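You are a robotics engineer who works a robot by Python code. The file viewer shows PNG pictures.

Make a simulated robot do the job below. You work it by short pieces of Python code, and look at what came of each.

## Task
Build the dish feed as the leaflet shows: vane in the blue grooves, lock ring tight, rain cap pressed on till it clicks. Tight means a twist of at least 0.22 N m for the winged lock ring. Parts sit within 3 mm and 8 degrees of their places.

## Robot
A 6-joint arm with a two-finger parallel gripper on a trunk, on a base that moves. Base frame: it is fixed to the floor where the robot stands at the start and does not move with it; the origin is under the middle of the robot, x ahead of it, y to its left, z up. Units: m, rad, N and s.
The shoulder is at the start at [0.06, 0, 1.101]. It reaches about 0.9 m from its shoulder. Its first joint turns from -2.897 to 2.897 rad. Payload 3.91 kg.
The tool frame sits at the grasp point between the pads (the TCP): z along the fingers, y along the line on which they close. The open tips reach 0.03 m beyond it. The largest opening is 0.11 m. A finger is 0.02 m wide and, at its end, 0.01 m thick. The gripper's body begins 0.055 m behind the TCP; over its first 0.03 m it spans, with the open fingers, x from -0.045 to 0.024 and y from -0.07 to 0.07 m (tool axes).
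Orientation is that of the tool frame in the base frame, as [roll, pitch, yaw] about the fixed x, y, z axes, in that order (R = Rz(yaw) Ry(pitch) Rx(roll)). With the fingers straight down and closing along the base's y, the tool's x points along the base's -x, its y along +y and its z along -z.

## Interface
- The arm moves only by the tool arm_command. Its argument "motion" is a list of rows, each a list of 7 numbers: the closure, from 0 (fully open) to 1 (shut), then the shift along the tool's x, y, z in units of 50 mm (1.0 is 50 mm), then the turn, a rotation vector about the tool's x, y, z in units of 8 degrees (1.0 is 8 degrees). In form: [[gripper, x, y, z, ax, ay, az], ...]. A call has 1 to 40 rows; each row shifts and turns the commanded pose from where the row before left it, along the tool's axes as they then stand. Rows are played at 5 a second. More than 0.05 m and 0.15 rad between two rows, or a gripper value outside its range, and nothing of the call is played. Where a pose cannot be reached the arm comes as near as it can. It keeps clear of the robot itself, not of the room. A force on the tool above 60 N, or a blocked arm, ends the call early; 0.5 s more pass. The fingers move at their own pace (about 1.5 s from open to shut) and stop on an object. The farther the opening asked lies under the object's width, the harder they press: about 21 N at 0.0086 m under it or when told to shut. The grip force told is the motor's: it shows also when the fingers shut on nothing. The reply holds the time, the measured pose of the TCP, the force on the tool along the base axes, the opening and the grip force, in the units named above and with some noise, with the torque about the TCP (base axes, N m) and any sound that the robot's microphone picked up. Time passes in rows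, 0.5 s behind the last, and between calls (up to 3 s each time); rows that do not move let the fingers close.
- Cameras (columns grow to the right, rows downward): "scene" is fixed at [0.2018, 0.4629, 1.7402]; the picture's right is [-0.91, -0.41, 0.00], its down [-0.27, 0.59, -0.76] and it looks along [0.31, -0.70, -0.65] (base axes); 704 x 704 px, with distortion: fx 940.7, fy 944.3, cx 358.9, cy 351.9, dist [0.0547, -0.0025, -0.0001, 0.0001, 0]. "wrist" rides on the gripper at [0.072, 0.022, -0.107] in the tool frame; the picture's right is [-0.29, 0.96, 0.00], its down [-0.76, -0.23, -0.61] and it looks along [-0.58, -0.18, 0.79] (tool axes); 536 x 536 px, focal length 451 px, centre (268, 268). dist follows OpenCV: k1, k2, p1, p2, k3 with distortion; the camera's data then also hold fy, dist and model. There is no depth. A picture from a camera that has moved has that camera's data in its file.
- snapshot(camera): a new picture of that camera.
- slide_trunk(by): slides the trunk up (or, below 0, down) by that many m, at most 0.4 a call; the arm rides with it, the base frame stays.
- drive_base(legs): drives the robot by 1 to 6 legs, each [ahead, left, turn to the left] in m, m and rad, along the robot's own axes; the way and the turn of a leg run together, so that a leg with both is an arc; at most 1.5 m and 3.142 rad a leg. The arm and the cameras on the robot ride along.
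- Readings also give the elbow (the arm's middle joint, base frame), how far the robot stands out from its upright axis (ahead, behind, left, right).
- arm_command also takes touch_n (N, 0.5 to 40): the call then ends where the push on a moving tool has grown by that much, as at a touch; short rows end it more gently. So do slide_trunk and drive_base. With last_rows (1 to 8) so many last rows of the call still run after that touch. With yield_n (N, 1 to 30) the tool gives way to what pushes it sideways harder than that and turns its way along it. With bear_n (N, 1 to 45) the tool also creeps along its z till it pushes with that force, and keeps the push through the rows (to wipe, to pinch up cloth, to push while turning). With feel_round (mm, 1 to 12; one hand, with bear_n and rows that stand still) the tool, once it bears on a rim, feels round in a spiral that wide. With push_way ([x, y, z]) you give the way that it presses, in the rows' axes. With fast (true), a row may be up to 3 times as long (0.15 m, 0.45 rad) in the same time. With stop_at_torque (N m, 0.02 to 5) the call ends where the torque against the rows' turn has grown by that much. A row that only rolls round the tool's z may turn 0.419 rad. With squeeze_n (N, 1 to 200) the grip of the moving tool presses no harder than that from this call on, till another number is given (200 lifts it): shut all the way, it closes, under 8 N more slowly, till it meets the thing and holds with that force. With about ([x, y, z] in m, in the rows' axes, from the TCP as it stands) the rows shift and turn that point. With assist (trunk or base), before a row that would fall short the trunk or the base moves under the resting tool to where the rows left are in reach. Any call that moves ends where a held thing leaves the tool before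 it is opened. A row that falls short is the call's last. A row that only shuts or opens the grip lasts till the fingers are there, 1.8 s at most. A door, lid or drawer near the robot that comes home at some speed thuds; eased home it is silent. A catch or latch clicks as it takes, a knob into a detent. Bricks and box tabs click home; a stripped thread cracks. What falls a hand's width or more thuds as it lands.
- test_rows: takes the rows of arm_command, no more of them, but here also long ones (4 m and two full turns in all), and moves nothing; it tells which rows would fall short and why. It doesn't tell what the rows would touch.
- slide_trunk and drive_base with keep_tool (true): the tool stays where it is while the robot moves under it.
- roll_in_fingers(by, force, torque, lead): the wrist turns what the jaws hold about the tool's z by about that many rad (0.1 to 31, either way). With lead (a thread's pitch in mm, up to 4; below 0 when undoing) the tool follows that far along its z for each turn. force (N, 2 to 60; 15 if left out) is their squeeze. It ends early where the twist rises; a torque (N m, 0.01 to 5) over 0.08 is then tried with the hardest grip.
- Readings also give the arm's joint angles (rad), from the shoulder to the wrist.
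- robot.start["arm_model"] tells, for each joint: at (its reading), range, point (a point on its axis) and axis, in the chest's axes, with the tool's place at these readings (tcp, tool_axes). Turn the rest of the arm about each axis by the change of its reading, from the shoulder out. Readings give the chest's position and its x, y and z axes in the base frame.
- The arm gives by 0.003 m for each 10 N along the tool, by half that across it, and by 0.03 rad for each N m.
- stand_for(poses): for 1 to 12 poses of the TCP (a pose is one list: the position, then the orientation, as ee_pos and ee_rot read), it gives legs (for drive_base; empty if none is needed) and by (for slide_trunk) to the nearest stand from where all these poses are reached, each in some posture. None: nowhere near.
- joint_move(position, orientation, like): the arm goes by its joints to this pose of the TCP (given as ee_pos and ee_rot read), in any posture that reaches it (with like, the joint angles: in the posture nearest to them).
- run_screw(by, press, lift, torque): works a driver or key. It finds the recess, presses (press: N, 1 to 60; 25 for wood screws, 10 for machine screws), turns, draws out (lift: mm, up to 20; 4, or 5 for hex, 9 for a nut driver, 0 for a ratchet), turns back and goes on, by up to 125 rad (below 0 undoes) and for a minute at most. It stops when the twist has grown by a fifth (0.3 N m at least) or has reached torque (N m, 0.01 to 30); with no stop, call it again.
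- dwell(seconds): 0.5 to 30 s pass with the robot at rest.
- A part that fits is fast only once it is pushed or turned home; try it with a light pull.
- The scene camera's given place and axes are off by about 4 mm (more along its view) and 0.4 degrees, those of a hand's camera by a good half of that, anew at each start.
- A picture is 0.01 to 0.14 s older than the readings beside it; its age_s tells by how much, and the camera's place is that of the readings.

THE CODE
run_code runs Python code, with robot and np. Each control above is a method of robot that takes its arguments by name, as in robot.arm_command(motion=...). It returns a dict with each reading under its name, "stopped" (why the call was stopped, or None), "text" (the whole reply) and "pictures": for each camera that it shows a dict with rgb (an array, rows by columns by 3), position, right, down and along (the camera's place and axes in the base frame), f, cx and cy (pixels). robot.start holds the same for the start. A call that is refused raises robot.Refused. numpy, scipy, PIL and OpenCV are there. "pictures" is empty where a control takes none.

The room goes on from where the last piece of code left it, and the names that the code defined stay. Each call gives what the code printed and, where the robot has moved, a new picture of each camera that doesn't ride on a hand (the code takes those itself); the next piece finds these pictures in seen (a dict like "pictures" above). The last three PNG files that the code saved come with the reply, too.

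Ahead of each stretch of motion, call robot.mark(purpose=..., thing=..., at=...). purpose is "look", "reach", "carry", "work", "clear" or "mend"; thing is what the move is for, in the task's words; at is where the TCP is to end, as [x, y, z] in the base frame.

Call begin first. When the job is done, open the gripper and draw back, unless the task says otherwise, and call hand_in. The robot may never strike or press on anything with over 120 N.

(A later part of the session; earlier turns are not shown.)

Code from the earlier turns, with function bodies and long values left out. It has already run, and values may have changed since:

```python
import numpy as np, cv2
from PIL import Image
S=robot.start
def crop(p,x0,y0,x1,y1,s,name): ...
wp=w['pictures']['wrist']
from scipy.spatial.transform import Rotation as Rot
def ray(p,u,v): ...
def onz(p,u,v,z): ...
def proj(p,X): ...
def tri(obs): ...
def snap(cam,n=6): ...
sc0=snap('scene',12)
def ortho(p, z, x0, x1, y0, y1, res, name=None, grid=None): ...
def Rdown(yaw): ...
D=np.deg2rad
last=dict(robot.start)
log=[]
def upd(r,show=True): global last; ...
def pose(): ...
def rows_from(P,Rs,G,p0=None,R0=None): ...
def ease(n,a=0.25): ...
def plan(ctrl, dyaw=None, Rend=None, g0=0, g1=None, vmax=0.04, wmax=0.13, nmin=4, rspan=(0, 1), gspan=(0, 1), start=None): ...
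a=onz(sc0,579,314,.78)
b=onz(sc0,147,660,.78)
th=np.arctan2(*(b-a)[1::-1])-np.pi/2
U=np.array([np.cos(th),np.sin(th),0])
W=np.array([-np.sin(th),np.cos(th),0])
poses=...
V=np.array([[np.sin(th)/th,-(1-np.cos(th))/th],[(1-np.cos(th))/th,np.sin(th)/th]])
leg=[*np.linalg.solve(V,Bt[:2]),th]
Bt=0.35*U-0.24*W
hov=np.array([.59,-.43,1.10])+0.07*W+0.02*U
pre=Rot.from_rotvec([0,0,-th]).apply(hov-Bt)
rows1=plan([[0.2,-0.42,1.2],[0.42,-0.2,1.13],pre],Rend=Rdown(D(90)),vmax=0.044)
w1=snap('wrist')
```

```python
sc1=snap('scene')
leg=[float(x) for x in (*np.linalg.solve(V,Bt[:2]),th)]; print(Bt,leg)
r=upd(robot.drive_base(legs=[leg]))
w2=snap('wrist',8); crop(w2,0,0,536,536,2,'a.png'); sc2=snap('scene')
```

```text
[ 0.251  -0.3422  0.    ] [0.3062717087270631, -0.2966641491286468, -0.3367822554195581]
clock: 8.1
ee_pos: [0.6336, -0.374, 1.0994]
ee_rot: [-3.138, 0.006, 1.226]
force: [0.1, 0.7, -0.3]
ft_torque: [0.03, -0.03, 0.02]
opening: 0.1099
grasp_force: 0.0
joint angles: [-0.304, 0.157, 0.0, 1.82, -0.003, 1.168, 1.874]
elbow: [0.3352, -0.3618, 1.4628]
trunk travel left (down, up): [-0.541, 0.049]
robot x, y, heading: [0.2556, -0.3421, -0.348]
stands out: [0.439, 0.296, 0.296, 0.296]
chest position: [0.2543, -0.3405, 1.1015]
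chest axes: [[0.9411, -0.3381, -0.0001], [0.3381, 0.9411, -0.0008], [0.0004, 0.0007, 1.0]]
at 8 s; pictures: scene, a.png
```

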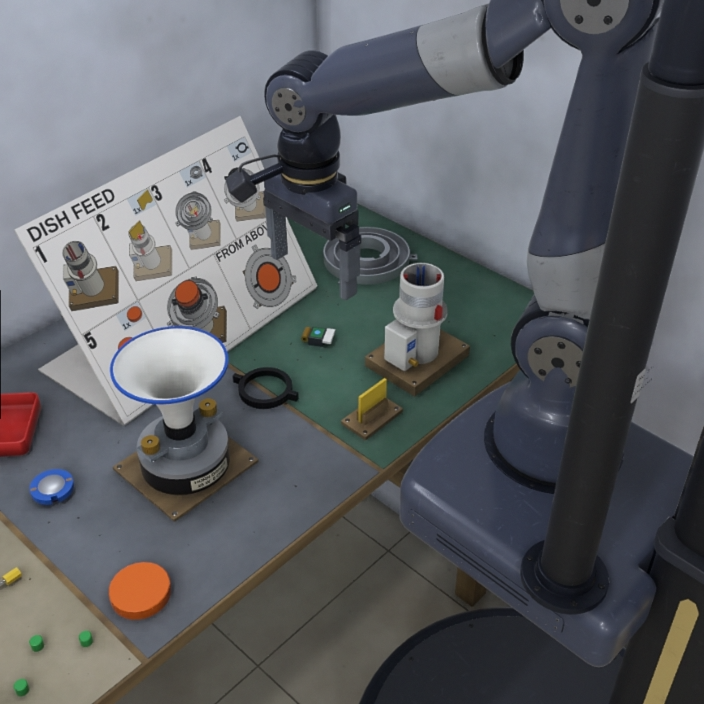

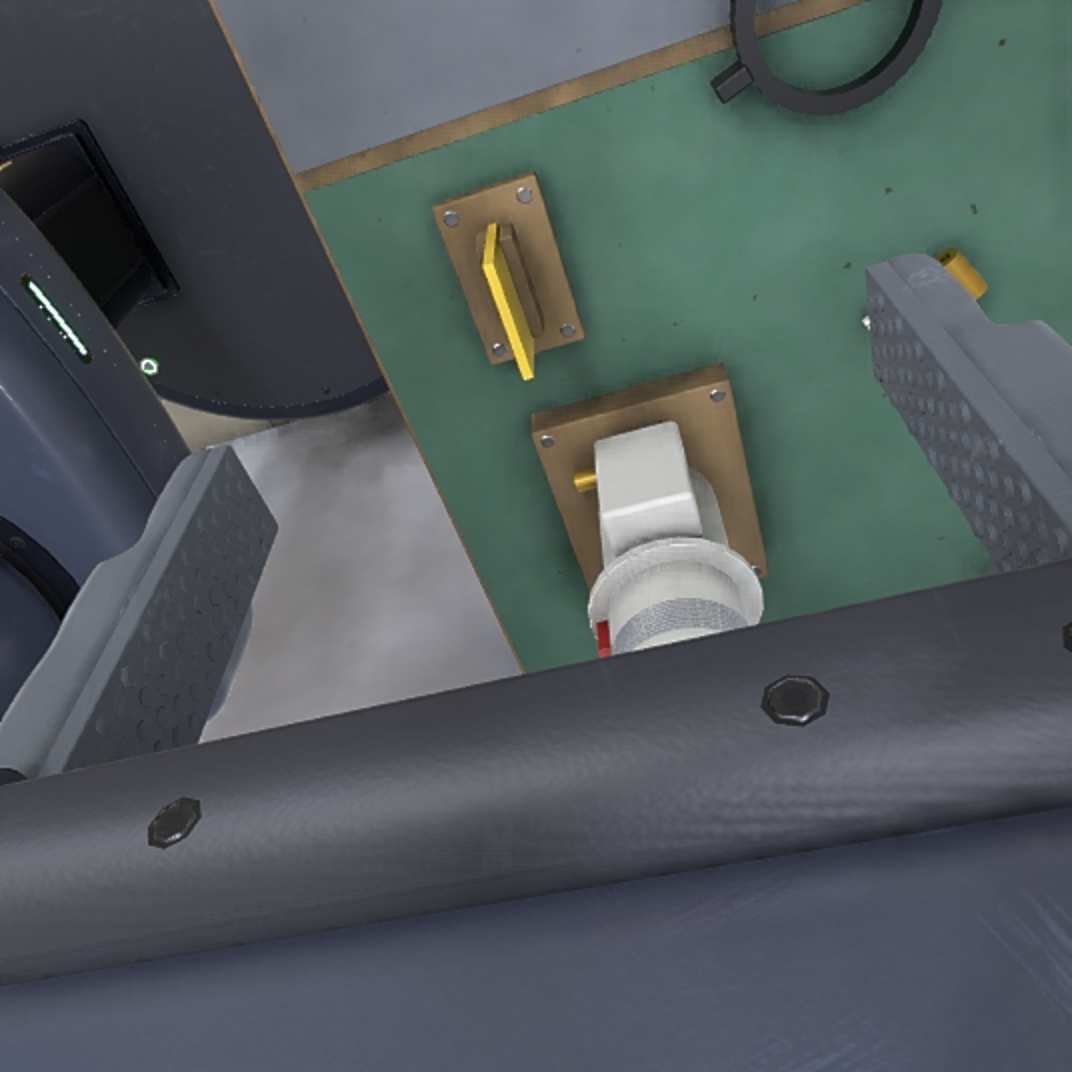

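```python
def c2(x0,y0,s): return lambda x,y:(x0+x/s,y0+y/s)
A=c2(335,360,12);B=c2(290,200,5);H=c2(0,0,2)
pts={'v++':[(sc0,*A(150,722)),(w2,*H(524,195))],'v+-':[(sc0,*A(360,865)),(w2,*H(451,218))],'v--':[(sc0,*A(733,583)),(w2,*H(499,349))],
'f++':[(sc0,*B(405,781)),(w2,*H(717,395))],'f+-':[(sc0,*B(622,912)),(w2,*H(547,441))],
'vt+':[(sc0,*A(300,445)),(w2,*H(488,264))],'vt-':[(sc0,*A(610,222)),(w2,*H(528,378))],'vb+':[(sc0,*A(298,752)),(w2,*H(493,224))],
'tape':[(sc0,654/1.7,793/1.7),(w2,*H(306,191))]}
for k,o in pts.items(): print(k,*tri(o))
crop(w2,200,70,310,200,9,'a.png')
# finger corners in tool frame
camT=dict(position=None)
p,R=pose()
camT={k:R.inv().apply(w2[k]) for k in ('right','down','along')}; camT['position']=R.inv().apply(w2['position']-p); camT.update(f=450.6,cx=268,cy=268); print(camT)
print(proj(camT,np.array([[.01,.055,.03],[-.01,.055,.03],[.01,-.055,.03],[-.01,-.055,.03]]))*2)
crop(w2,400,110,536,300,6,'b.png');crop(w2,0,210,160,400,6,'c.png')
```

```text
v++ [ 0.6058 -0.4043  0.8077] [array([ 2.9, -1.3]), array([ 0.9, -5.6])]
v+- [ 0.5739 -0.3932  0.8073] [array([ 2.8, -1.4]), array([ 0.6, -5.3])]
v-- [ 0.5526 -0.4542  0.8086] [array([ 2.5, -1.8]), array([ 0.3, -4.8])]
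f++ [ 0.6257 -0.5301  0.8223] [array([ 2.2, -1.7]), array([ 0.3, -4.4])]
f+- [ 0.5449 -0.5028  0.8219] [array([ 2. , -1.8]), array([ 0. , -4.1])]
vt+ [ 0.5876 -0.4054  0.8582] [array([ 2.5, -1.4]), array([ 0.6, -5.3])]
vt- [ 0.5703 -0.4543  0.8593] [array([ 2.1, -1.6]), array([ 0.2, -4.5])]
vb+ [ 0.5875 -0.4058  0.8089] [array([ 2.8, -1.4]), array([ 0.7, -5.3])]
tape [ 0.527  -0.3492  0.8003] [array([ 1.6, -0.8]), array([ 0.2, -3. ])]
{'right': array([-0.2891,  0.9574,  0.0008]), 'down': array([-0.762 , -0.2296, -0.6056]), 'along': array([-0.5795, -0.1757,  0.7958]), 'position': array([ 0.0715,  0.0225, -0.1071]), 'f': 450.6, 'cx': 268, 'cy': 268}
[[853.849  253.2771]
 [863.9857 366.1924]
 [215.8391 431.5116]
 [268.3257 519.4365]]
at 8 s; pictures: a.png, b.png, c.png
```

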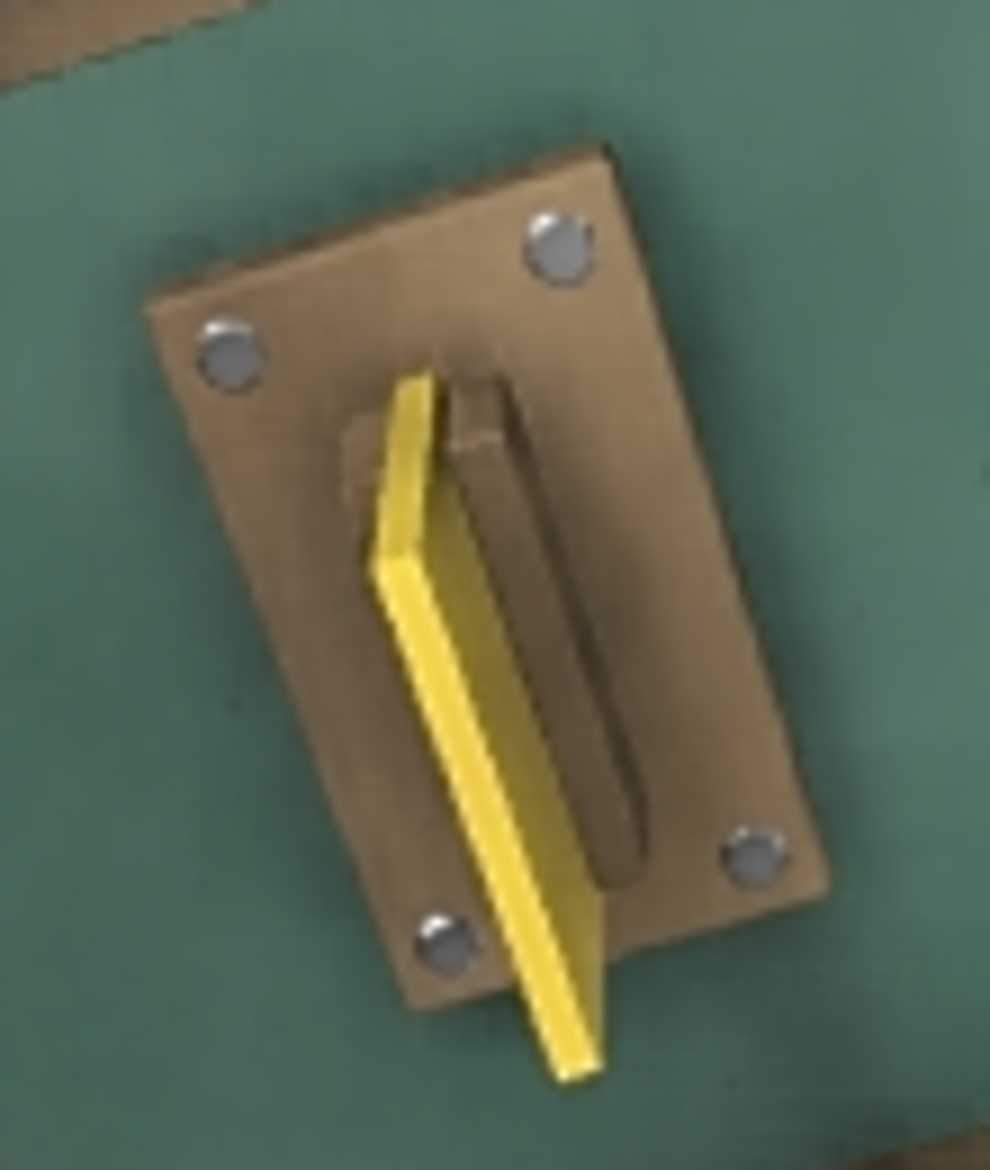

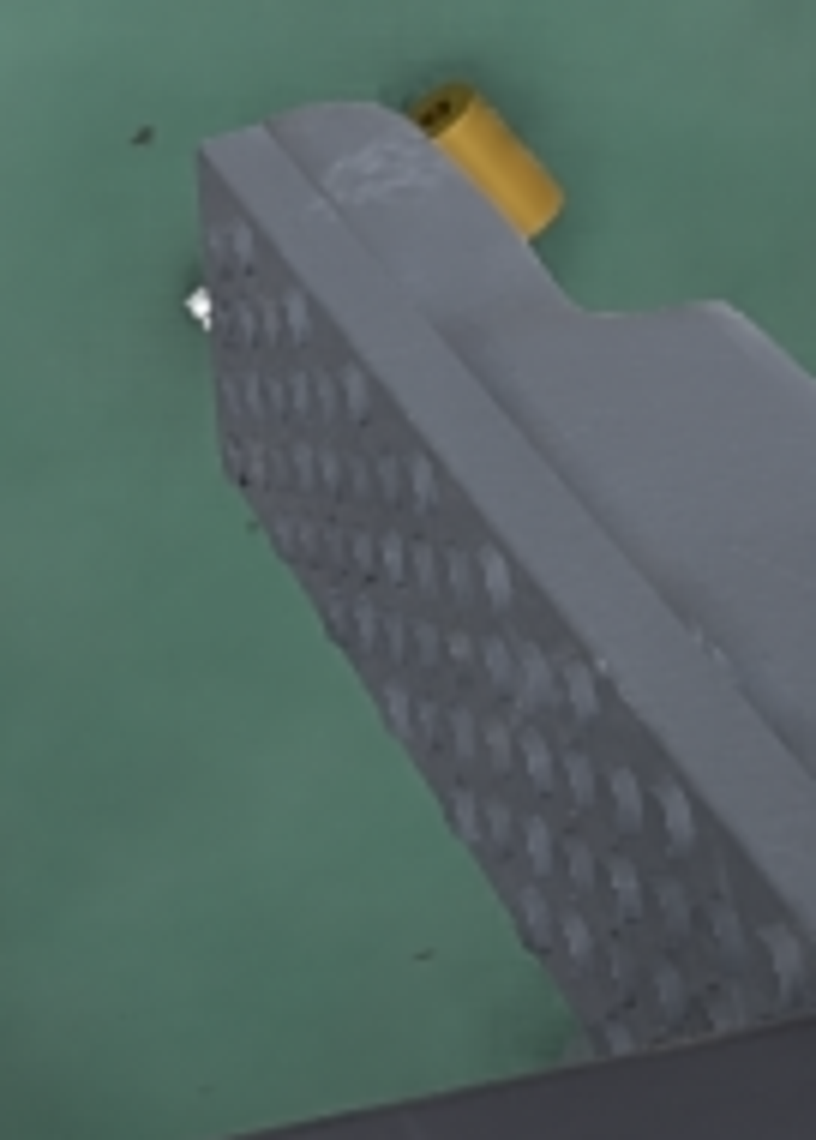

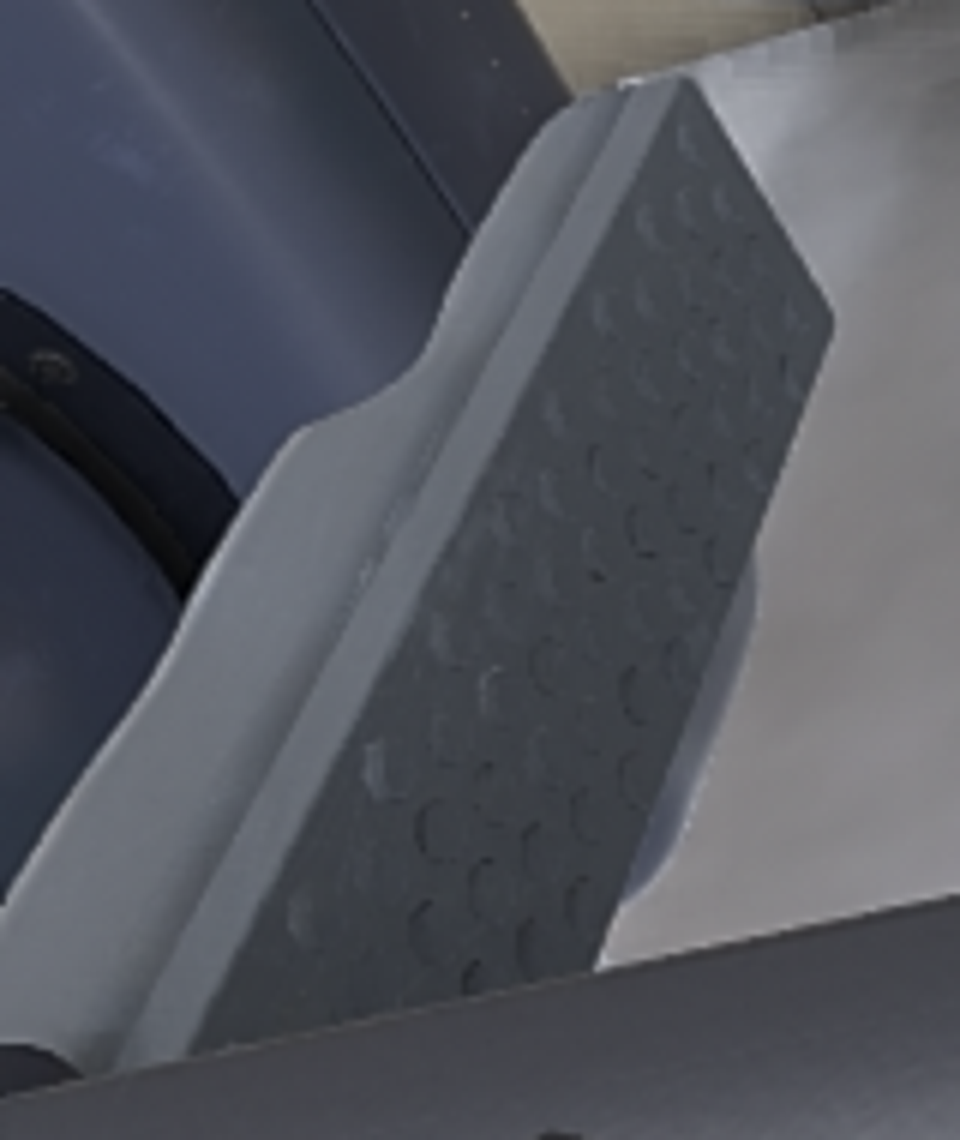

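```python
for i in range(4):
    q=robot.snapshot(camera='wrist'); pp=q['pictures']['wrist']; print(pp['position'],pp['right'],pp['along'],pp['age_s'],q['taken'])
for rd,pp in ((S,wp),(log[0],w1),(log[1],w2)):
    R=Rot.from_euler('xyz',rd['ee_rot']); print(R.inv().apply(pp['position']-rd['ee_pos']),R.inv().apply(pp['right']),R.inv().apply(pp['along']))
AM=S['arm_model']
def fk(rd):
    T=np.eye(4)
    for q,q0,pt,ax in zip(rd['joint angles'],AM['at'],AM['point'],AM['axis']):
        if np.linalg.norm(ax)==0: continue
        Rm=Rot.from_rotvec(np.array(ax)/np.linalg.norm(ax)*(q-q0)).as_matrix(); M=np.eye(4);M[:3,:3]=Rm;M[:3,3]=pt-Rm@pt; T=T@M
    C=np.array(rd['chest axes']).T
    return C@(T[:3,:3]@AM['tcp']+T[:3,3])+rd['chest position'], Rot.from_matrix(C@T[:3,:3]@np.array(AM['tool_axes']).T).as_euler('xyz')
for rd in (S,log[0],log[1]): print(fk(rd),rd['ee_pos'],rd['ee_rot'])
print(np.abs(robot.snapshot(camera='wrist')['pictures']['wrist']['rgb'].astype(float)-pp['rgb']).mean())
```

```text
[ 0.6795 -0.3138  1.206 ] [ 0.8033 -0.5957 -0.0025] [-0.3655 -0.4895 -0.7917] 0.03 
[ 0.6795 -0.3138  1.206 ] [ 0.8033 -0.5957 -0.0025] [-0.3655 -0.4895 -0.7917] 0.03 
[ 0.6795 -0.3138  1.206 ] [ 0.8033 -0.5957 -0.0025] [-0.3655 -0.4895 -0.7917] 0.03 
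[ 0.6795 -0.3138  1.206 ] [ 0.8033 -0.5957 -0.0025] [-0.3655 -0.4895 -0.7917] 0.03 
[ 0.0719  0.0207 -0.1068] [-0.291   0.9567  0.0014] [-0.5825 -0.1783  0.793 ]
[ 0.0727  0.0212 -0.1055] [-0.2897  0.9571  0.0009] [-0.5815 -0.1768  0.7941]
[ 0.0715  0.0225 -0.1071] [-0.2891  0.9574  0.0008] [-0.5795 -0.1757  0.7958]
(array([-0.0706, -0.3857,  1.2022]), array([-3.141 , -0.0003, -3.1415])) [-0.0704, -0.3842, 1.2014] [3.141, 0.0, -3.14]
(array([0.3697, 0.0962, 1.1008]), array([-3.1395,  0.0043,  1.5719])) [0.3684, 0.097, 1.1001] [-3.141, 0.004, 1.57]
(array([ 0.6345, -0.3744,  1.1002]), array([-3.1386,  0.0048,  1.228 ])) [0.6336, -0.374, 1.0994] [-3.138, 0.006, 1.226]
1.6964592557269622
at 8 s; pictures: none, as the robot has not moved
```

```python
from scipy.optimize import least_squares
def camR(p): return Rot.from_matrix(np.c_[p['right'],p['down'],p['along']])
mounts=[]
def addmount(rd,pp):
    global Mp,MR
    R=Rot.from_euler('xyz',rd['ee_rot']); mounts.append((R.inv().apply(pp['position']-rd['ee_pos']),R.inv()*camR(pp)))
    Mp=np.clip(np.mean([m[0] for m in mounts],0),[.0715,.0215,-.1075],[.0725,.0225,-.1065]); MR=Rot.concatenate([m[1] for m in mounts]).mean()
for rd,pp in ((S,wp),(log[0],w1),(log[1],w2)): addmount(rd,pp)
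def toolof(pp):
    R=camR(pp)*MR.inv(); return pp['position']-R.apply(Mp),R
def adj(p,d):
    q=dict(p); R=camR(p); q['position']=p['position']+R.apply(d[:3]); M=(R*Rot.from_rotvec(d[3:6])).as_matrix()
    q['right'],q['down'],q['along']=M.T; return q
def camtool(d):
    M=MR.as_matrix(); return adj(dict(position=Mp,right=M[:,0],down=M[:,1],along=M[:,2],f=450.6,cx=268,cy=268),d)
fing=np.array([[433.5,134.5],[437.2,188.3],[114.7,222.8],[139.2,263.3]])
E=c2(200,70,9)
pts['v++'][1]=(w2,*E(560,249));pts['v+-'][1]=(w2,*E(231,355));pts['v--'][1]=(w2,*E(446,943));pts['v-+']=[(w2,*E(753,857))]
pts['vt+'][1]=(w2,*E(394,561));pts['vt-'][1]=(w2,*E(582,1076));pts['vb+'][1]=(w2,*E(418,375)); pts.pop('tape')
def BA(show=True):
    global dW,dS,X3,dV
    keys=[k for k in pts if len(pts[k])>1]
    views=[]
    for k in keys:
        for p,u,v in pts[k]:
            if 'dist' not in p and not any(p is q for q in views): views.append(p)
    nv=len(views)
    x0=np.r_[np.zeros(12),.01,.03,np.zeros(6*nv),np.concatenate([tri(pts[k])[0] for k in keys])]
    def res(x):
        dw,ds,a,z0=x[:6],x[6:12],x[12],x[13]; dv=x[14:14+6*nv].reshape(-1,6); X=x[14+6*nv:].reshape(-1,3)
        r=[dw/np.r_[[.002]*3,[.004]*3],ds/np.r_[.004,.004,.008,[.007]*3],[(a-.01)/.001,(z0-.03)/.001],(dv/np.r_[[.0003]*3,[.0007]*3]).ravel()]
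        r.append((proj(camtool(dw),np.array([[a,.055,z0],[-a,.055,z0],[a,-.055,z0],[-a,-.055,z0]]))-fing).ravel()/.7)
        cs={id(p):adj(adj(p,dw),dv[i]) for i,p in enumerate(views)}; s_=adj(sc0,ds)
        for k,Xk in zip(keys,X):
            for p,u,v in pts[k]: r.append((proj(s_ if 'dist' in p else cs[id(p)],Xk)[0]-[u,v])/.4)
        return np.concatenate(r)
    o=least_squares(res,x0,x_scale=.001); x=o.x; sd=np.sqrt(np.diag(np.linalg.inv(o.jac.T@o.jac)))
    dW,dS=x[:6],x[6:12]; X3=dict(zip(keys,x[14+6*nv:].reshape(-1,3))); dV={id(p):x[14+6*i:20+6*i] for i,p in enumerate(views)}
    if show:
        print('chi2',2*o.cost,len(o.fun)-len(x),'dW',dW,sd[:6],'dS',dS,'fing',x[12:14]); print(x[14:14+6*nv].reshape(-1,6))
        for i,k in enumerate(keys): print(k,X3[k],sd[14+6*nv+3*i:][:3],[np.round(proj(C(p),X3[k])[0]-[u,v],1) for p,u,v in pts[k]])
def C(p):
    if 'dist' in p: return adj(p,dS)
    return adj(adj(p,dW),dV.get(id(p),np.zeros(6)))
BA()
d=X3['vt+']-X3['vt-'];print(np.linalg.norm(d),np.rad2deg(np.arctan2(d[1],d[0])),(X3['vt+']+X3['vt-'])/2)
```

```text
chi2 5.166410382911217 16 dW [-0.0008 -0.0015 -0.0008  0.0014 -0.0002 -0.0009] [0.0007 0.0008 0.0008 0.0036 0.0037 0.002 ] dS [ 0.0011  0.      0.0005 -0.0001  0.0047 -0.0034] fing [0.0095 0.0299]
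[[ 0. -0. -0.  0.  0.  0.]]
v++ [ 0.6025 -0.4059  0.8047] [0.0013 0.0016 0.0048] [array([ 0.1, -0. ]), array([ 0., -0.])]
v+- [ 0.5703 -0.3949  0.8045] [0.0015 0.0014 0.0046] [array([ 0.1, -0.1]), array([ 0. , -0.1])]
v-- [ 0.5487 -0.4569  0.8046] [0.0018 0.002  0.0048] [array([ 0.2, -0.2]), array([ 0. , -0.2])]
f++ [ 0.6228 -0.5349  0.816 ] [0.0013 0.0034 0.0057] [array([-0.,  0.]), array([-0.,  0.])]
f+- [ 0.5411 -0.5066  0.8167] [0.0019 0.0026 0.0049] [array([-0.1,  0. ]), array([-0.,  0.])]
vt+ [ 0.5841 -0.407   0.8553] [0.0014 0.0015 0.0043] [array([-0.1,  0.1]), array([-0. ,  0.1])]
vt- [ 0.5669 -0.4578  0.8545] [0.0016 0.002  0.0045] [array([-0.1,  0. ]), array([-0.,  0.])]
vb+ [ 0.5841 -0.4071  0.806 ] [0.0014 0.0016 0.0047] [array([-0.1,  0.1]), array([-0. ,  0.1])]
0.053682014212891295 71.28195184378365 [ 0.5755 -0.4324  0.8549]
at 8 s; pictures: none, as the robot has not moved
```

```python
def cur():
    pp=robot.snapshot(camera='wrist')['pictures']['wrist']; return toolof(pp)
def pose(): return cur()
robot.mark(purpose='reach',thing='vane',at=[0.5755,-0.4324,0.873])
rows=plan([[.58,-.428,1.03],[.5755,-.4324,.915]],Rend=Rdown(D(71)),g0=0,g1=.68,vmax=.035)
r=upd(robot.arm_command(motion=rows))
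w3=snap('wrist',8); addmount(r,w3); crop(w3,0,0,536,536,2,'a.png'); sc3=snap('scene')
p,R=toolof(w3);print(p,R.as_euler('xyz'))
for k in X3: print(k,proj(C(w3),X3[k])*2)
```

```text
clock: 10.1
ee_pos: [0.5729, -0.4335, 0.914]
ee_rot: [-3.139, 0.0, 1.243]
force: [0.3, -0.3, -0.4]
ft_torque: [0.0, 0.03, 0.0]
opening: 0.0355
grasp_force: 0.0
joint angles: [-0.073, 0.508, 0.0, 2.175, 0.002, 0.461, 1.627]
elbow: [0.4565, -0.4021, 1.4333]
joints allow a turn about the tool's z of: [1.396, -4.538]
trunk travel left (down, up): [-0.541, 0.049]
robot x, y, heading: [0.2556, -0.342, -0.348]
stands out: [0.389, 0.296, 0.296, 0.296]
chest position: [0.2546, -0.3409, 1.1015]
chest axes: [[0.9412, -0.3379, -0.0005], [0.3379, 0.9412, -0.0005], [0.0007, 0.0003, 1.0]]
[ 0.5731 -0.4337  0.9141] [-3.1389  0.0013  1.2434]
v++ [[579.6025  64.222 ]]
v+- [[431.3695 112.5525]]
v-- [[518.268  370.2263]]
f++ [[913.324  459.6534]]
f+- [[599.3172 533.3684]]
vt+ [[507.0905 190.8425]]
vt- [[584.7622 436.882 ]]
vb+ [[514.0202 123.4619]]
at 10 s; pictures: scene, a.png
```

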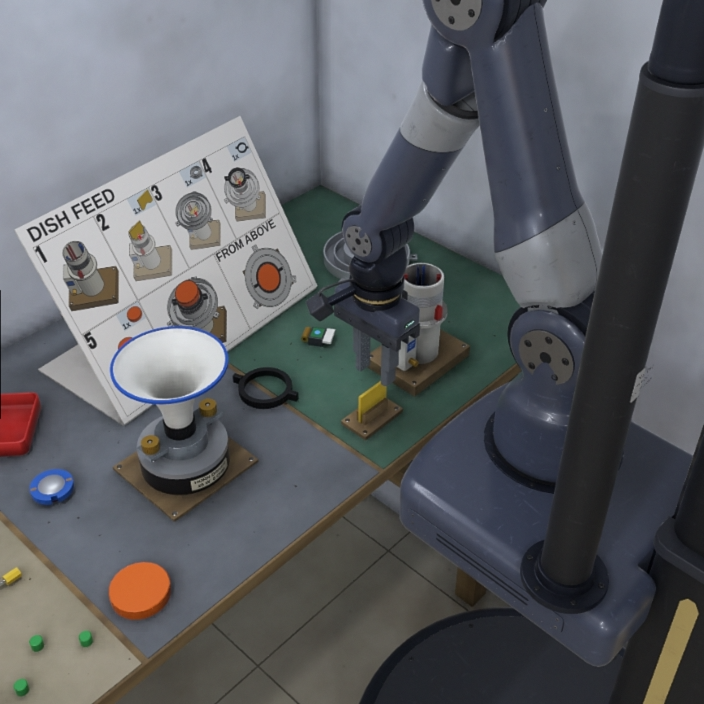

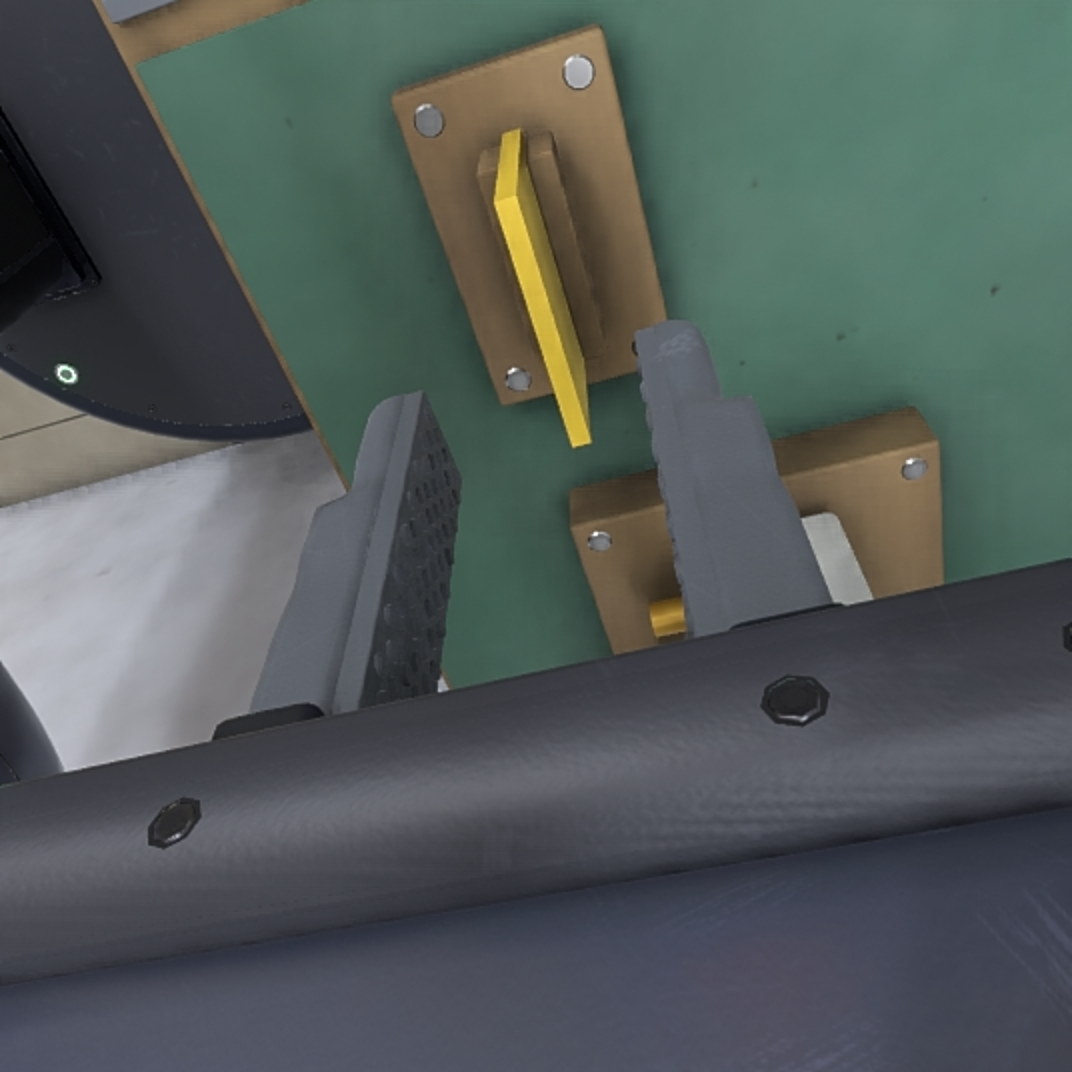

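```python
crop(w3,190,10,340,240,5,'a.png');crop(w3,270,190,480,300,5,'b.png')
for k,uv in {'v++':(578,72),'v+-':(429,120.5),'v--':(517,380),'f++':(914,468),'f+-':(598.5,541),'vt+':(506.5,199.5),'vt-':(581,445),'vb+':(512,131)}.items(): pts[k].append((w3,*H(*uv)))
BA()
d=X3['vt+']-X3['vt-'];print(np.linalg.norm(d),np.rad2deg(np.arctan2(d[1],d[0])),(X3['vt+']+X3['vt-'])/2)
for rd,pp in ((S,wp),(log[0],w1),(log[1],w2),(log[2],w3)): print(fk(rd)[0]-toolof(pp)[0],np.array(rd['ee_pos'])-toolof(pp)[0],fk(rd)[1]-toolof(pp)[1].as_euler('xyz'))
```

```text
chi2 16.556807937307305 32 dW [-0.0005 -0.0023 -0.001  -0.0039 -0.0018 -0.0007] [0.0004 0.0006 0.0008 0.0022 0.0022 0.0019] dS [ 0.0007  0.0004  0.0015  0.0017  0.0055 -0.0061] fing [0.0095 0.0298]
[[-0.      0.0002  0.     -0.0005 -0.0001  0.    ]
 [ 0.     -0.0002 -0.      0.0004  0.0001 -0.    ]]
v++ [ 0.6015 -0.4065  0.8075] [0.0005 0.0005 0.0018] [array([ 0.2, -0. ]), array([ 0., -0.]), array([ 0., -0.])]
v+- [ 0.5695 -0.3955  0.8073] [0.0005 0.0005 0.0017] [array([ 0.2, -0.1]), array([-0., -0.]), array([ 0., -0.])]
v-- [ 0.5479 -0.4575  0.8079] [0.0006 0.0008 0.0018] [array([ 0.4, -0.4]), array([0.1, 0.3]), array([-0. , -0.4])]
f++ [ 0.6218 -0.5344  0.82  ] [0.0005 0.0012 0.0018] [array([-0. , -0.1]), array([0. , 0.1]), array([-0. , -0.1])]
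f+- [ 0.5405 -0.5066  0.8201] [0.0007 0.001  0.0017] [array([-0.1,  0.1]), array([0.1, 0.1]), array([-0., -0.])]
vt+ [ 0.5838 -0.4074  0.8577] [0.0005 0.0005 0.0016] [array([-0.3,  0.1]), array([ 0.3, -0.1]), array([-0.2,  0.1])]
vt- [ 0.5662 -0.4575  0.8575] [0.0006 0.0008 0.0016] [array([-0.2,  0.3]), array([-0.4, -0.1]), array([0.2, 0.2])]
vb+ [ 0.5833 -0.4076  0.8089] [0.0005 0.0005 0.0017] [array([-0.1,  0.1]), array([-0.1,  0.1]), array([0., 0.])]
0.05304147336597051 70.6353043073211 [ 0.575  -0.4324  0.8576]
[-0.0005 -0.0005  0.0004] [-0.0003  0.001  -0.0004] [ 0.0002 -0.0018 -0.0003]
[ 0.0016 -0.0015  0.0018] [ 0.0003 -0.0007  0.001 ] [0.0016 0.0004 0.0018]
[-0.0001  0.0002  0.0004] [-0.001   0.0006 -0.0004] [0.0004 0.0015 0.0013]
[ 0.0007 -0.0002  0.0003] [-0.0002  0.0002 -0.0001] [ 0.0008 -0.0013 -0.0022]
at 10 s; pictures: a.png, b.png
```

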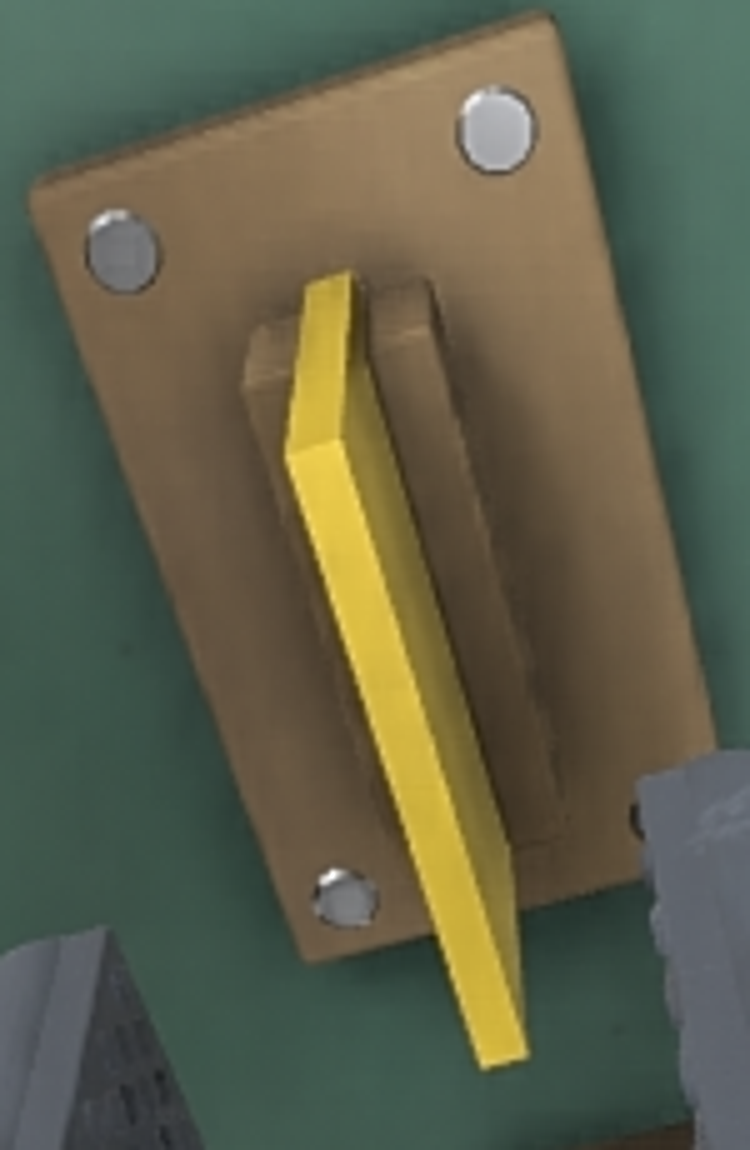

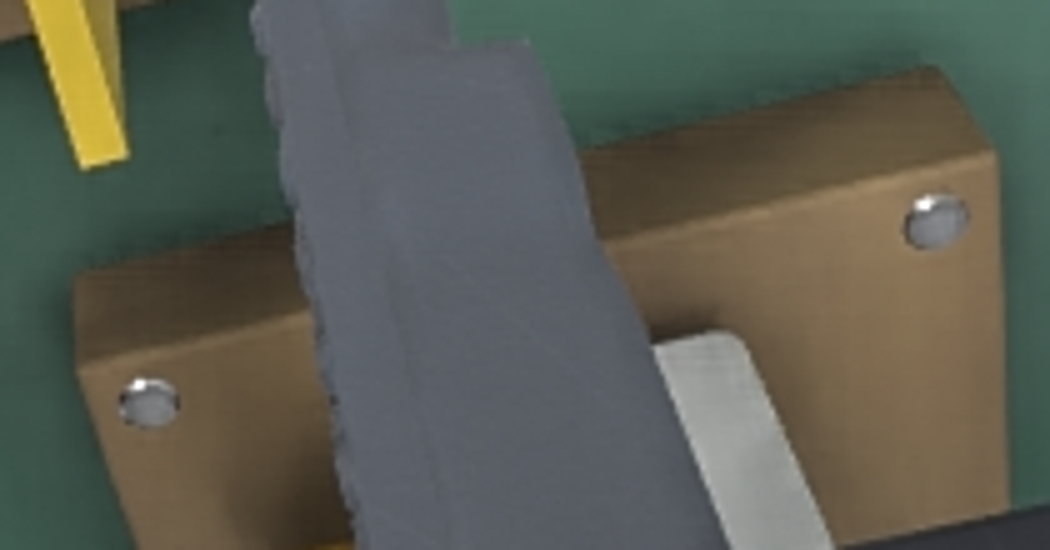

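```python
ct=camtool(dW)
def onplane(p,u,v,n,d):
    r=ray(p,u,v); n=np.array(n,float); return p['position']+r*(d-p['position']@n)/(r@n)
for uv in [(635,331),(695,323),(719,395),(751,399),(831,603),(421,393),(316,508),(250,707)]: print(uv,onplane(ct,*H(*uv),[1,0,0],.0095))
rows=plan([[.575,-.4324,.8735]],Rend=Rdown(D(70.7)),g0=.68,g1=.8,vmax=.018)
r=upd(robot.arm_command(motion=rows))
w4=snap('wrist',8); addmount(r,w4); crop(w4,0,0,536,536,2,'a.png')
p,R=toolof(w4);print(p,R.as_euler('xyz'))
for k in X3: print(k,proj(C(w4),X3[k])*2)
```

```text
(635, 331) [0.0095 0.0184 0.0307]
(695, 323) [0.0095 0.0279 0.0277]
(719, 395) [0.0095 0.028  0.0043]
(751, 399) [0.0095 0.0318 0.0011]
(831, 603) [ 0.0095  0.032  -0.0398]
(421, 393) [ 0.0095 -0.0187  0.0295]
(316, 508) [ 0.0095 -0.0322  0.0017]
(250, 707) [ 0.0095 -0.0321 -0.0368]
clock: 11.5
ee_pos: [0.5749, -0.4325, 0.8757]
ee_rot: [3.139, -0.005, 1.233]
force: [0.2, -0.4, 0.5]
ft_torque: [0.01, 0.02, 0.0]
opening: 0.0214
grasp_force: 0.0
joint angles: [-0.077, 0.651, 0.0, 2.171, 0.016, 0.316, 1.627]
elbow: [0.501, -0.4122, 1.4092]
joints allow a turn about the tool's z of: [1.396, -4.538]
trunk travel left (down, up): [-0.541, 0.049]
robot x, y, heading: [0.2556, -0.342, -0.346]
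stands out: [0.39, 0.296, 0.296, 0.296]
chest position: [0.2546, -0.3409, 1.1015]
chest axes: [[0.9412, -0.3379, -0.0005], [0.3379, 0.9412, -0.0005], [0.0006, 0.0003, 1.0]]
[ 0.5753 -0.4334  0.874 ] [ 3.1384 -0.0045  1.2335]
v++ [[571.2968 127.1933]]
v+- [[396.1709 184.4956]]
v-- [[505.723  469.8412]]
f++ [[963.6362 566.0587]]
f+- [[601.3744 646.5121]]
vt+ [[482.926  298.2833]]
vt- [[580.1129 572.021 ]]
vb+ [[494.2383 195.9414]]
at 12 s; pictures: scene, a.png
```

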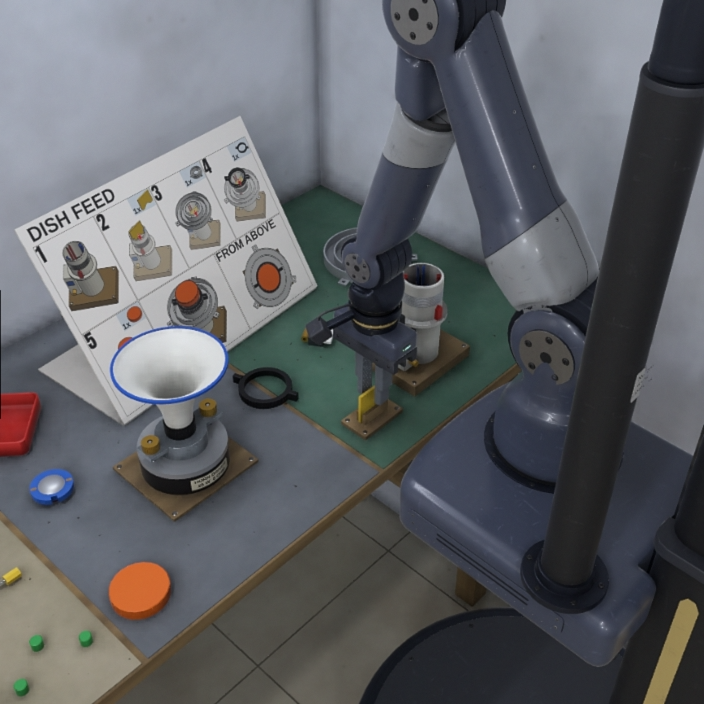

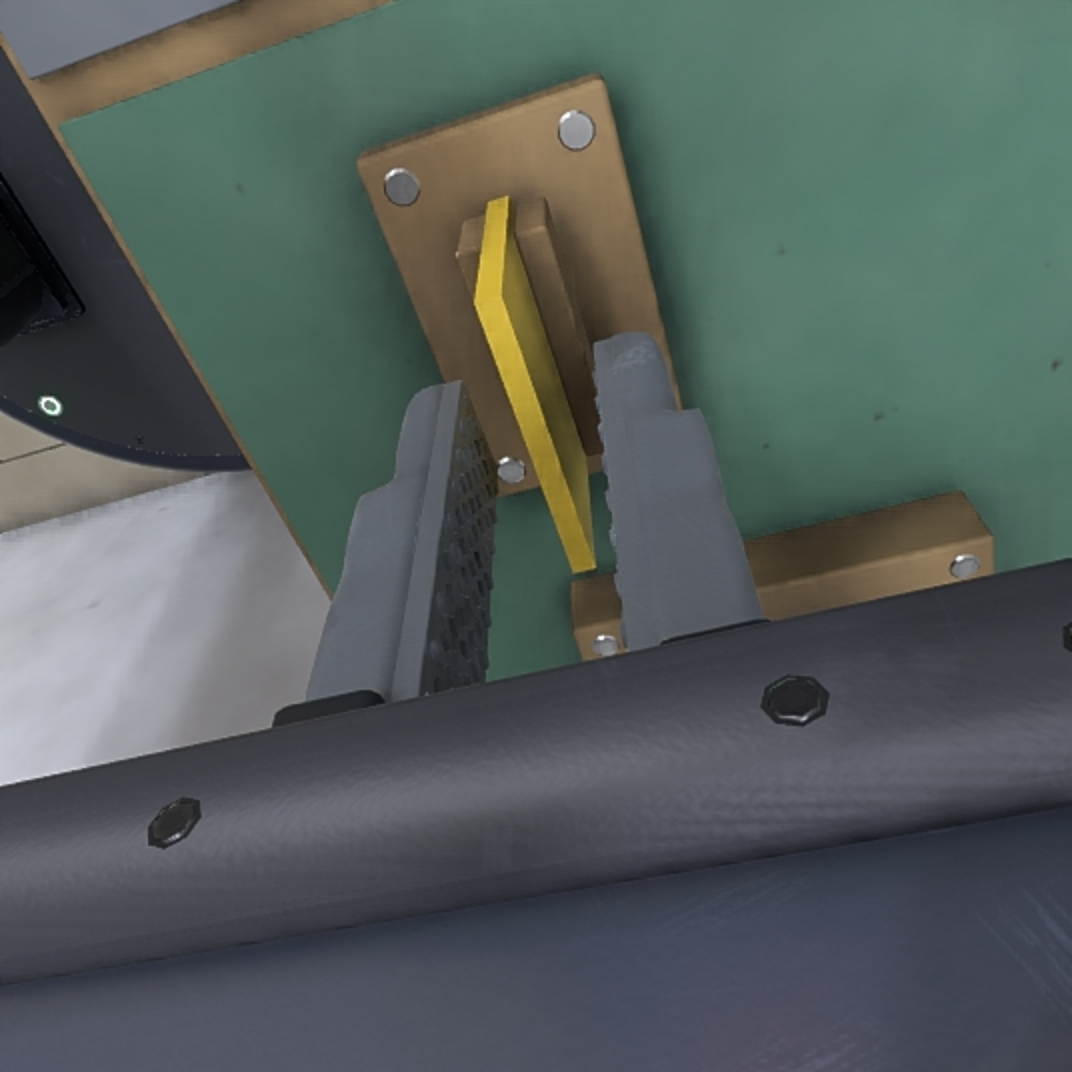

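```python
def best(rd,pp):
    p1,R1=toolof(pp.get('raw',pp)); p3,e3=fk(rd)
    return (p1+np.array(rd['ee_pos'])+p3-np.array([.0003,-.0003,.0005]))/3, Rot.concatenate([R1,Rot.from_euler('xyz',rd['ee_rot']),Rot.from_euler('xyz',e3)]).mean()
def fix(rd,pp):
    if 'raw' not in pp: pp['raw']={k:pp[k] for k in ('position','right','down','along')}
    p,R=best(rd,pp); pp['position']=p+R.apply(Mp); pp['right'],pp['down'],pp['along']=(R*MR).as_matrix().T; pp['rd']=rd
for rd,pp in ((log[1],w2),(log[2],w3),(log[3],w4)): fix(rd,pp)
def wsnap():
    w=snap('wrist',8); fix(log[-1],w); return w
def pose(): return best(log[-1],robot.snapshot(camera='wrist')['pictures']['wrist'])
SV=np.r_[[.0005]*3,[.0013]*3]
def BA(show=True):
    global dW,dS,X3,dV
    keys=[k for k in pts if len(pts[k])>1]
    views=[]
    for k in keys:
        for p,u,v in pts[k]:
            if 'dist' not in p and not any(p is q for q in views): views.append(p)
    nv=len(views)
    x0=np.r_[np.zeros(12),.01,.03,np.zeros(6*nv),np.concatenate([tri(pts[k])[0] for k in keys]),.055]
    def res(x):
        dw,ds,a,z0=x[:6],x[6:12],x[12],x[13]; dv=x[14:14+6*nv].reshape(-1,6); X=x[14+6*nv:-1].reshape(-1,3); h=x[-1]
        r=[dw/np.r_[[.002]*3,[.004]*3],ds/np.r_[.004,.004,.008,[.007]*3],[(a-.01)/.001,(z0-.03)/.001,(h-.0553)/.0005],(dv/SV).ravel()]
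        r.append((proj(camtool(dw),np.array([[a,h,z0],[-a,h,z0],[a,-h,z0],[-a,-h,z0]]))-fing).ravel()/.7)
        cs={id(p):adj(adj(p,dw),dv[i]) for i,p in enumerate(views)}; s_=adj(sc0,ds)
        for k,Xk in zip(keys,X):
            for p,u,v in pts[k]: r.append((proj(s_ if 'dist' in p else cs[id(p)],Xk)[0]-[u,v])/.35)
        return np.concatenate(r)
    o=least_squares(res,x0,x_scale=.001); x=o.x; sd=np.sqrt(np.diag(np.linalg.inv(o.jac.T@o.jac)))
    dW,dS=x[:6],x[6:12]; X3=dict(zip(keys,x[14+6*nv:-1].reshape(-1,3))); dV={id(p):x[14+6*i:20+6*i] for i,p in enumerate(views)}
    if show:
        print('chi2',2*o.cost,len(o.fun)-len(x),'dW',dW,sd[:6],'dS',dS,'fing',x[12:14],x[-1]); print(x[14:14+6*nv].reshape(-1,6))
        for i,k in enumerate(keys): print(k,X3[k],sd[14+6*nv+3*i:][:3],np.round([np.linalg.norm(proj(C(p),X3[k])[0]-[u,v]) for p,u,v in pts[k]],1))
def truetool(w):
    c=C(w); t=camtool(dW); R=camR(c)*camR(t).inv(); return c['position']-R.apply(t['position']),R
for k,uv in {'v++':(576,130),'v+-':(401.5,186.5),'v--':(510.5,469.5),'f++':(964,566),'f+-':(605,645.5),'vt+':(487.5,298),'vt-':(584,571),'vb+':(499,197.5)}.items(): pts[k].append((w4,*H(*uv)))
BA()
p,R=truetool(w4);print(p,R.as_euler('xyz'))
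for k in ('vt+','vt-','vb+'): print(k,R.inv().apply(X3[k]-p))
```

```text
chi2 21.681672854982924 48 dW [-0.0011 -0.0019 -0.0014 -0.0002 -0.0001 -0.0007] [0.0005 0.0007 0.0012 0.0025 0.0025 0.0019] dS [ 0.0006  0.0007  0.002   0.0018  0.0052 -0.0058] fing [0.0096 0.0299] 0.05516666168550764
[[ 0.0001  0.0003  0.     -0.001   0.0002  0.0005]
 [ 0.0001 -0.0002  0.0001  0.0002  0.0005  0.0001]
 [-0.0001 -0.     -0.0001  0.0007 -0.0007 -0.0005]]
v++ [ 0.602  -0.4061  0.8076] [0.0006 0.0007 0.0018] [0.1 0.1 0.2 0.2]
v+- [ 0.5699 -0.3951  0.8074] [0.0006 0.0007 0.0018] [0.2 0.1 0.  0.1]
v-- [ 0.5483 -0.4572  0.8077] [0.0007 0.0008 0.0018] [0.5 0.3 0.4 0.2]
f++ [ 0.6221 -0.534   0.8199] [0.0006 0.0012 0.0018] [0.1 0.2 0.2 0.2]
f+- [ 0.541  -0.5062  0.8199] [0.0007 0.001  0.0017] [0.2 0.1 0.1 0.2]
vt+ [ 0.5839 -0.407   0.8576] [0.0006 0.0007 0.0016] [0.3 0.3 0.4 0.4]
vt- [ 0.5665 -0.457   0.8576] [0.0006 0.0008 0.0016] [0.3 0.4 0.3 0. ]
vb+ [ 0.5837 -0.4071  0.8089] [0.0006 0.0007 0.0018] [0.2 0.  0.  0. ]
[ 0.5754 -0.4325  0.875 ] [ 3.1395 -0.0056  1.2328]
vt+ [ 0.0268 -0.0004  0.0175]
vt- [-0.0262 -0.0003  0.0172]
vb+ [ 0.0264 -0.0007  0.0662]
at 12 s; pictures: none, as the robot has not moved
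```

```python
s_=C(sc0)
fmm=onz(s_,*B(869,728),.82); ctr=(fmm+X3['f++'])/2; print(fmm,ctr)
def circ(c,r,n=120,a0=0,a1=360):
    a=D(np.linspace(a0,a1,n)); return np.array(c)+r*np.c_[np.cos(a),np.sin(a),0*a]
def overlay(p,curves,box,s,name,cols=None,gamma=1):
    x0,y0,x1,y1=box
    im=np.array(Image.fromarray(np.clip(255*(np.asarray(p['rgb'])/255.)**gamma,0,255).astype(np.uint8)).crop(box).resize((int((x1-x0)*s),int((y1-y0)*s)),Image.BICUBIC))
    for i,cv in enumerate(curves):
        uv=(proj(p,cv)-[x0,y0])*s
        for a in uv: cv2.circle(im,(int(a[0]),int(a[1])),1,(cols or [(255,0,255),(0,255,0),(0,255,255),(255,128,0)])[i%4],-1)
    Image.fromarray(im).save(name)
def fitc(P):
    P=np.array(P); o=least_squares(lambda x:np.linalg.norm(P[:,:2]-x[:2],axis=1)-x[2],[*P[:,:2].mean(0),.03]); return o.x,np.abs(o.fun).max()
G8=c2(310,215,8)
for z in (.95,.955,.96,.965):
    print(z,onz(s_,*G8(898,482),z),np.linalg.norm(onz(s_,*G8(724,482),z)-onz(s_,*G8(1072,490),z)))
zt=.958;tc=onz(s_,*G8(898,485),zt)
overlay(s_,[circ(tc,.031),circ(tc,.0275)]+[np.linspace(tc+.026*np.array([np.cos(a),np.sin(a),0]),tc+.026*np.array([np.cos(a),np.sin(a),-1]),20) for a in D(np.array([-64.4,25.6,205.6]))],(385,255,460,335),12,'a.png')
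```

```text
[ 0.5032 -0.616   0.82  ] [ 0.5627 -0.575   0.8199]
0.95 [ 0.5675 -0.5879  0.95  ] 0.06250383808481004
0.955 [ 0.5652 -0.5813  0.955 ] 0.062107399962651424
0.96 [ 0.5629 -0.5746  0.96  ] 0.061710961840492726
0.965 [ 0.5605 -0.5679  0.965 ] 0.06131452371833411
at 12 s; pictures: a.png
```

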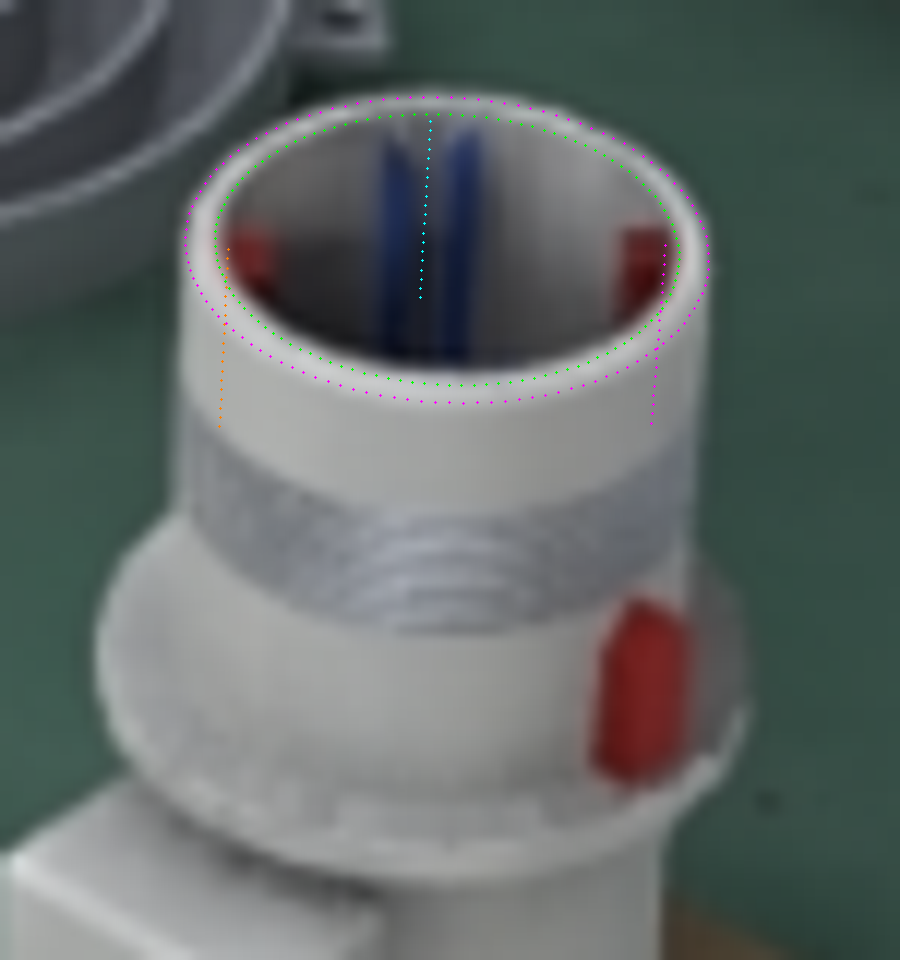

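```python
r=upd(robot.arm_command(motion=[[1,0,0,0,0,0,0]]),False); print(r['opening'],r['grasp_force'],r['force'])
assert 0.0003<r['opening']<0.007
robot.mark(purpose='carry',thing='vane',at=[0.5628,-0.5748,0.972])
p,R=pose()
rows=plan([p+[0,0,.12],p+[0,0,.22],[.566,-.53,1.085],[.5628,-.5748,1.06]],Rend=Rdown(D(115.6)),g0=1,vmax=.03,rspan=(.2,1))
print(plan.P)
r=upd(robot.arm_command(motion=rows))
w5=wsnap(); crop(w5,0,0,536,536,2,'a.png'); sc5=snap('scene'); crop(sc5,370,190,480,330,8,'b.png')
p,R=pose();print(p,R.as_euler('xyz'))
```

```text
0.0034 20.5 [0.0, 0.4, 0.3]
[[ 0.5749 -0.4328  0.8812]
 [ 0.5749 -0.4328  0.9   ]
 [ 0.5748 -0.4333  0.9264]
 [ 0.5747 -0.4348  0.9546]
 [ 0.5744 -0.438   0.9826]
 [ 0.5739 -0.4441  1.0101]
 [ 0.5729 -0.455   1.0361]
 [ 0.5713 -0.4729  1.0578]
 [ 0.5691 -0.4976  1.0709]
 [ 0.5667 -0.5254  1.0739]
 [ 0.5646 -0.5513  1.0696]
 [ 0.5632 -0.5688  1.0631]
 [ 0.5628 -0.5748  1.06  ]]
clock: 15.7
ee_pos: [0.5641, -0.5713, 1.0605]
ee_rot: [3.14, 0.005, 2.016]
force: [-0.5, 0.6, 1.3]
ft_torque: [0.04, 0.0, 0.02]
opening: 0.0033
grasp_force: 20.9
joint angles: [0.351, 0.229, 0.0, 1.876, 0.0, 1.03, 0.431]
elbow: [0.3519, -0.3955, 1.4623]
joints allow a turn about the tool's z of: [2.443, -3.316]
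trunk travel left (down, up): [-0.541, 0.049]
robot x, y, heading: [0.2556, -0.342, -0.348]
stands out: [0.425, 0.296, 0.296, 0.296]
chest position: [0.2538, -0.3412, 1.101]
chest axes: [[0.9412, -0.3379, -0.0003], [0.3379, 0.9412, -0.0002], [0.0004, 0.0001, 1.0]]
[ 0.5632 -0.5714  1.0601] [3.1395 0.0057 2.0154]
at 16 s; pictures: scene, a.png, b.png
```

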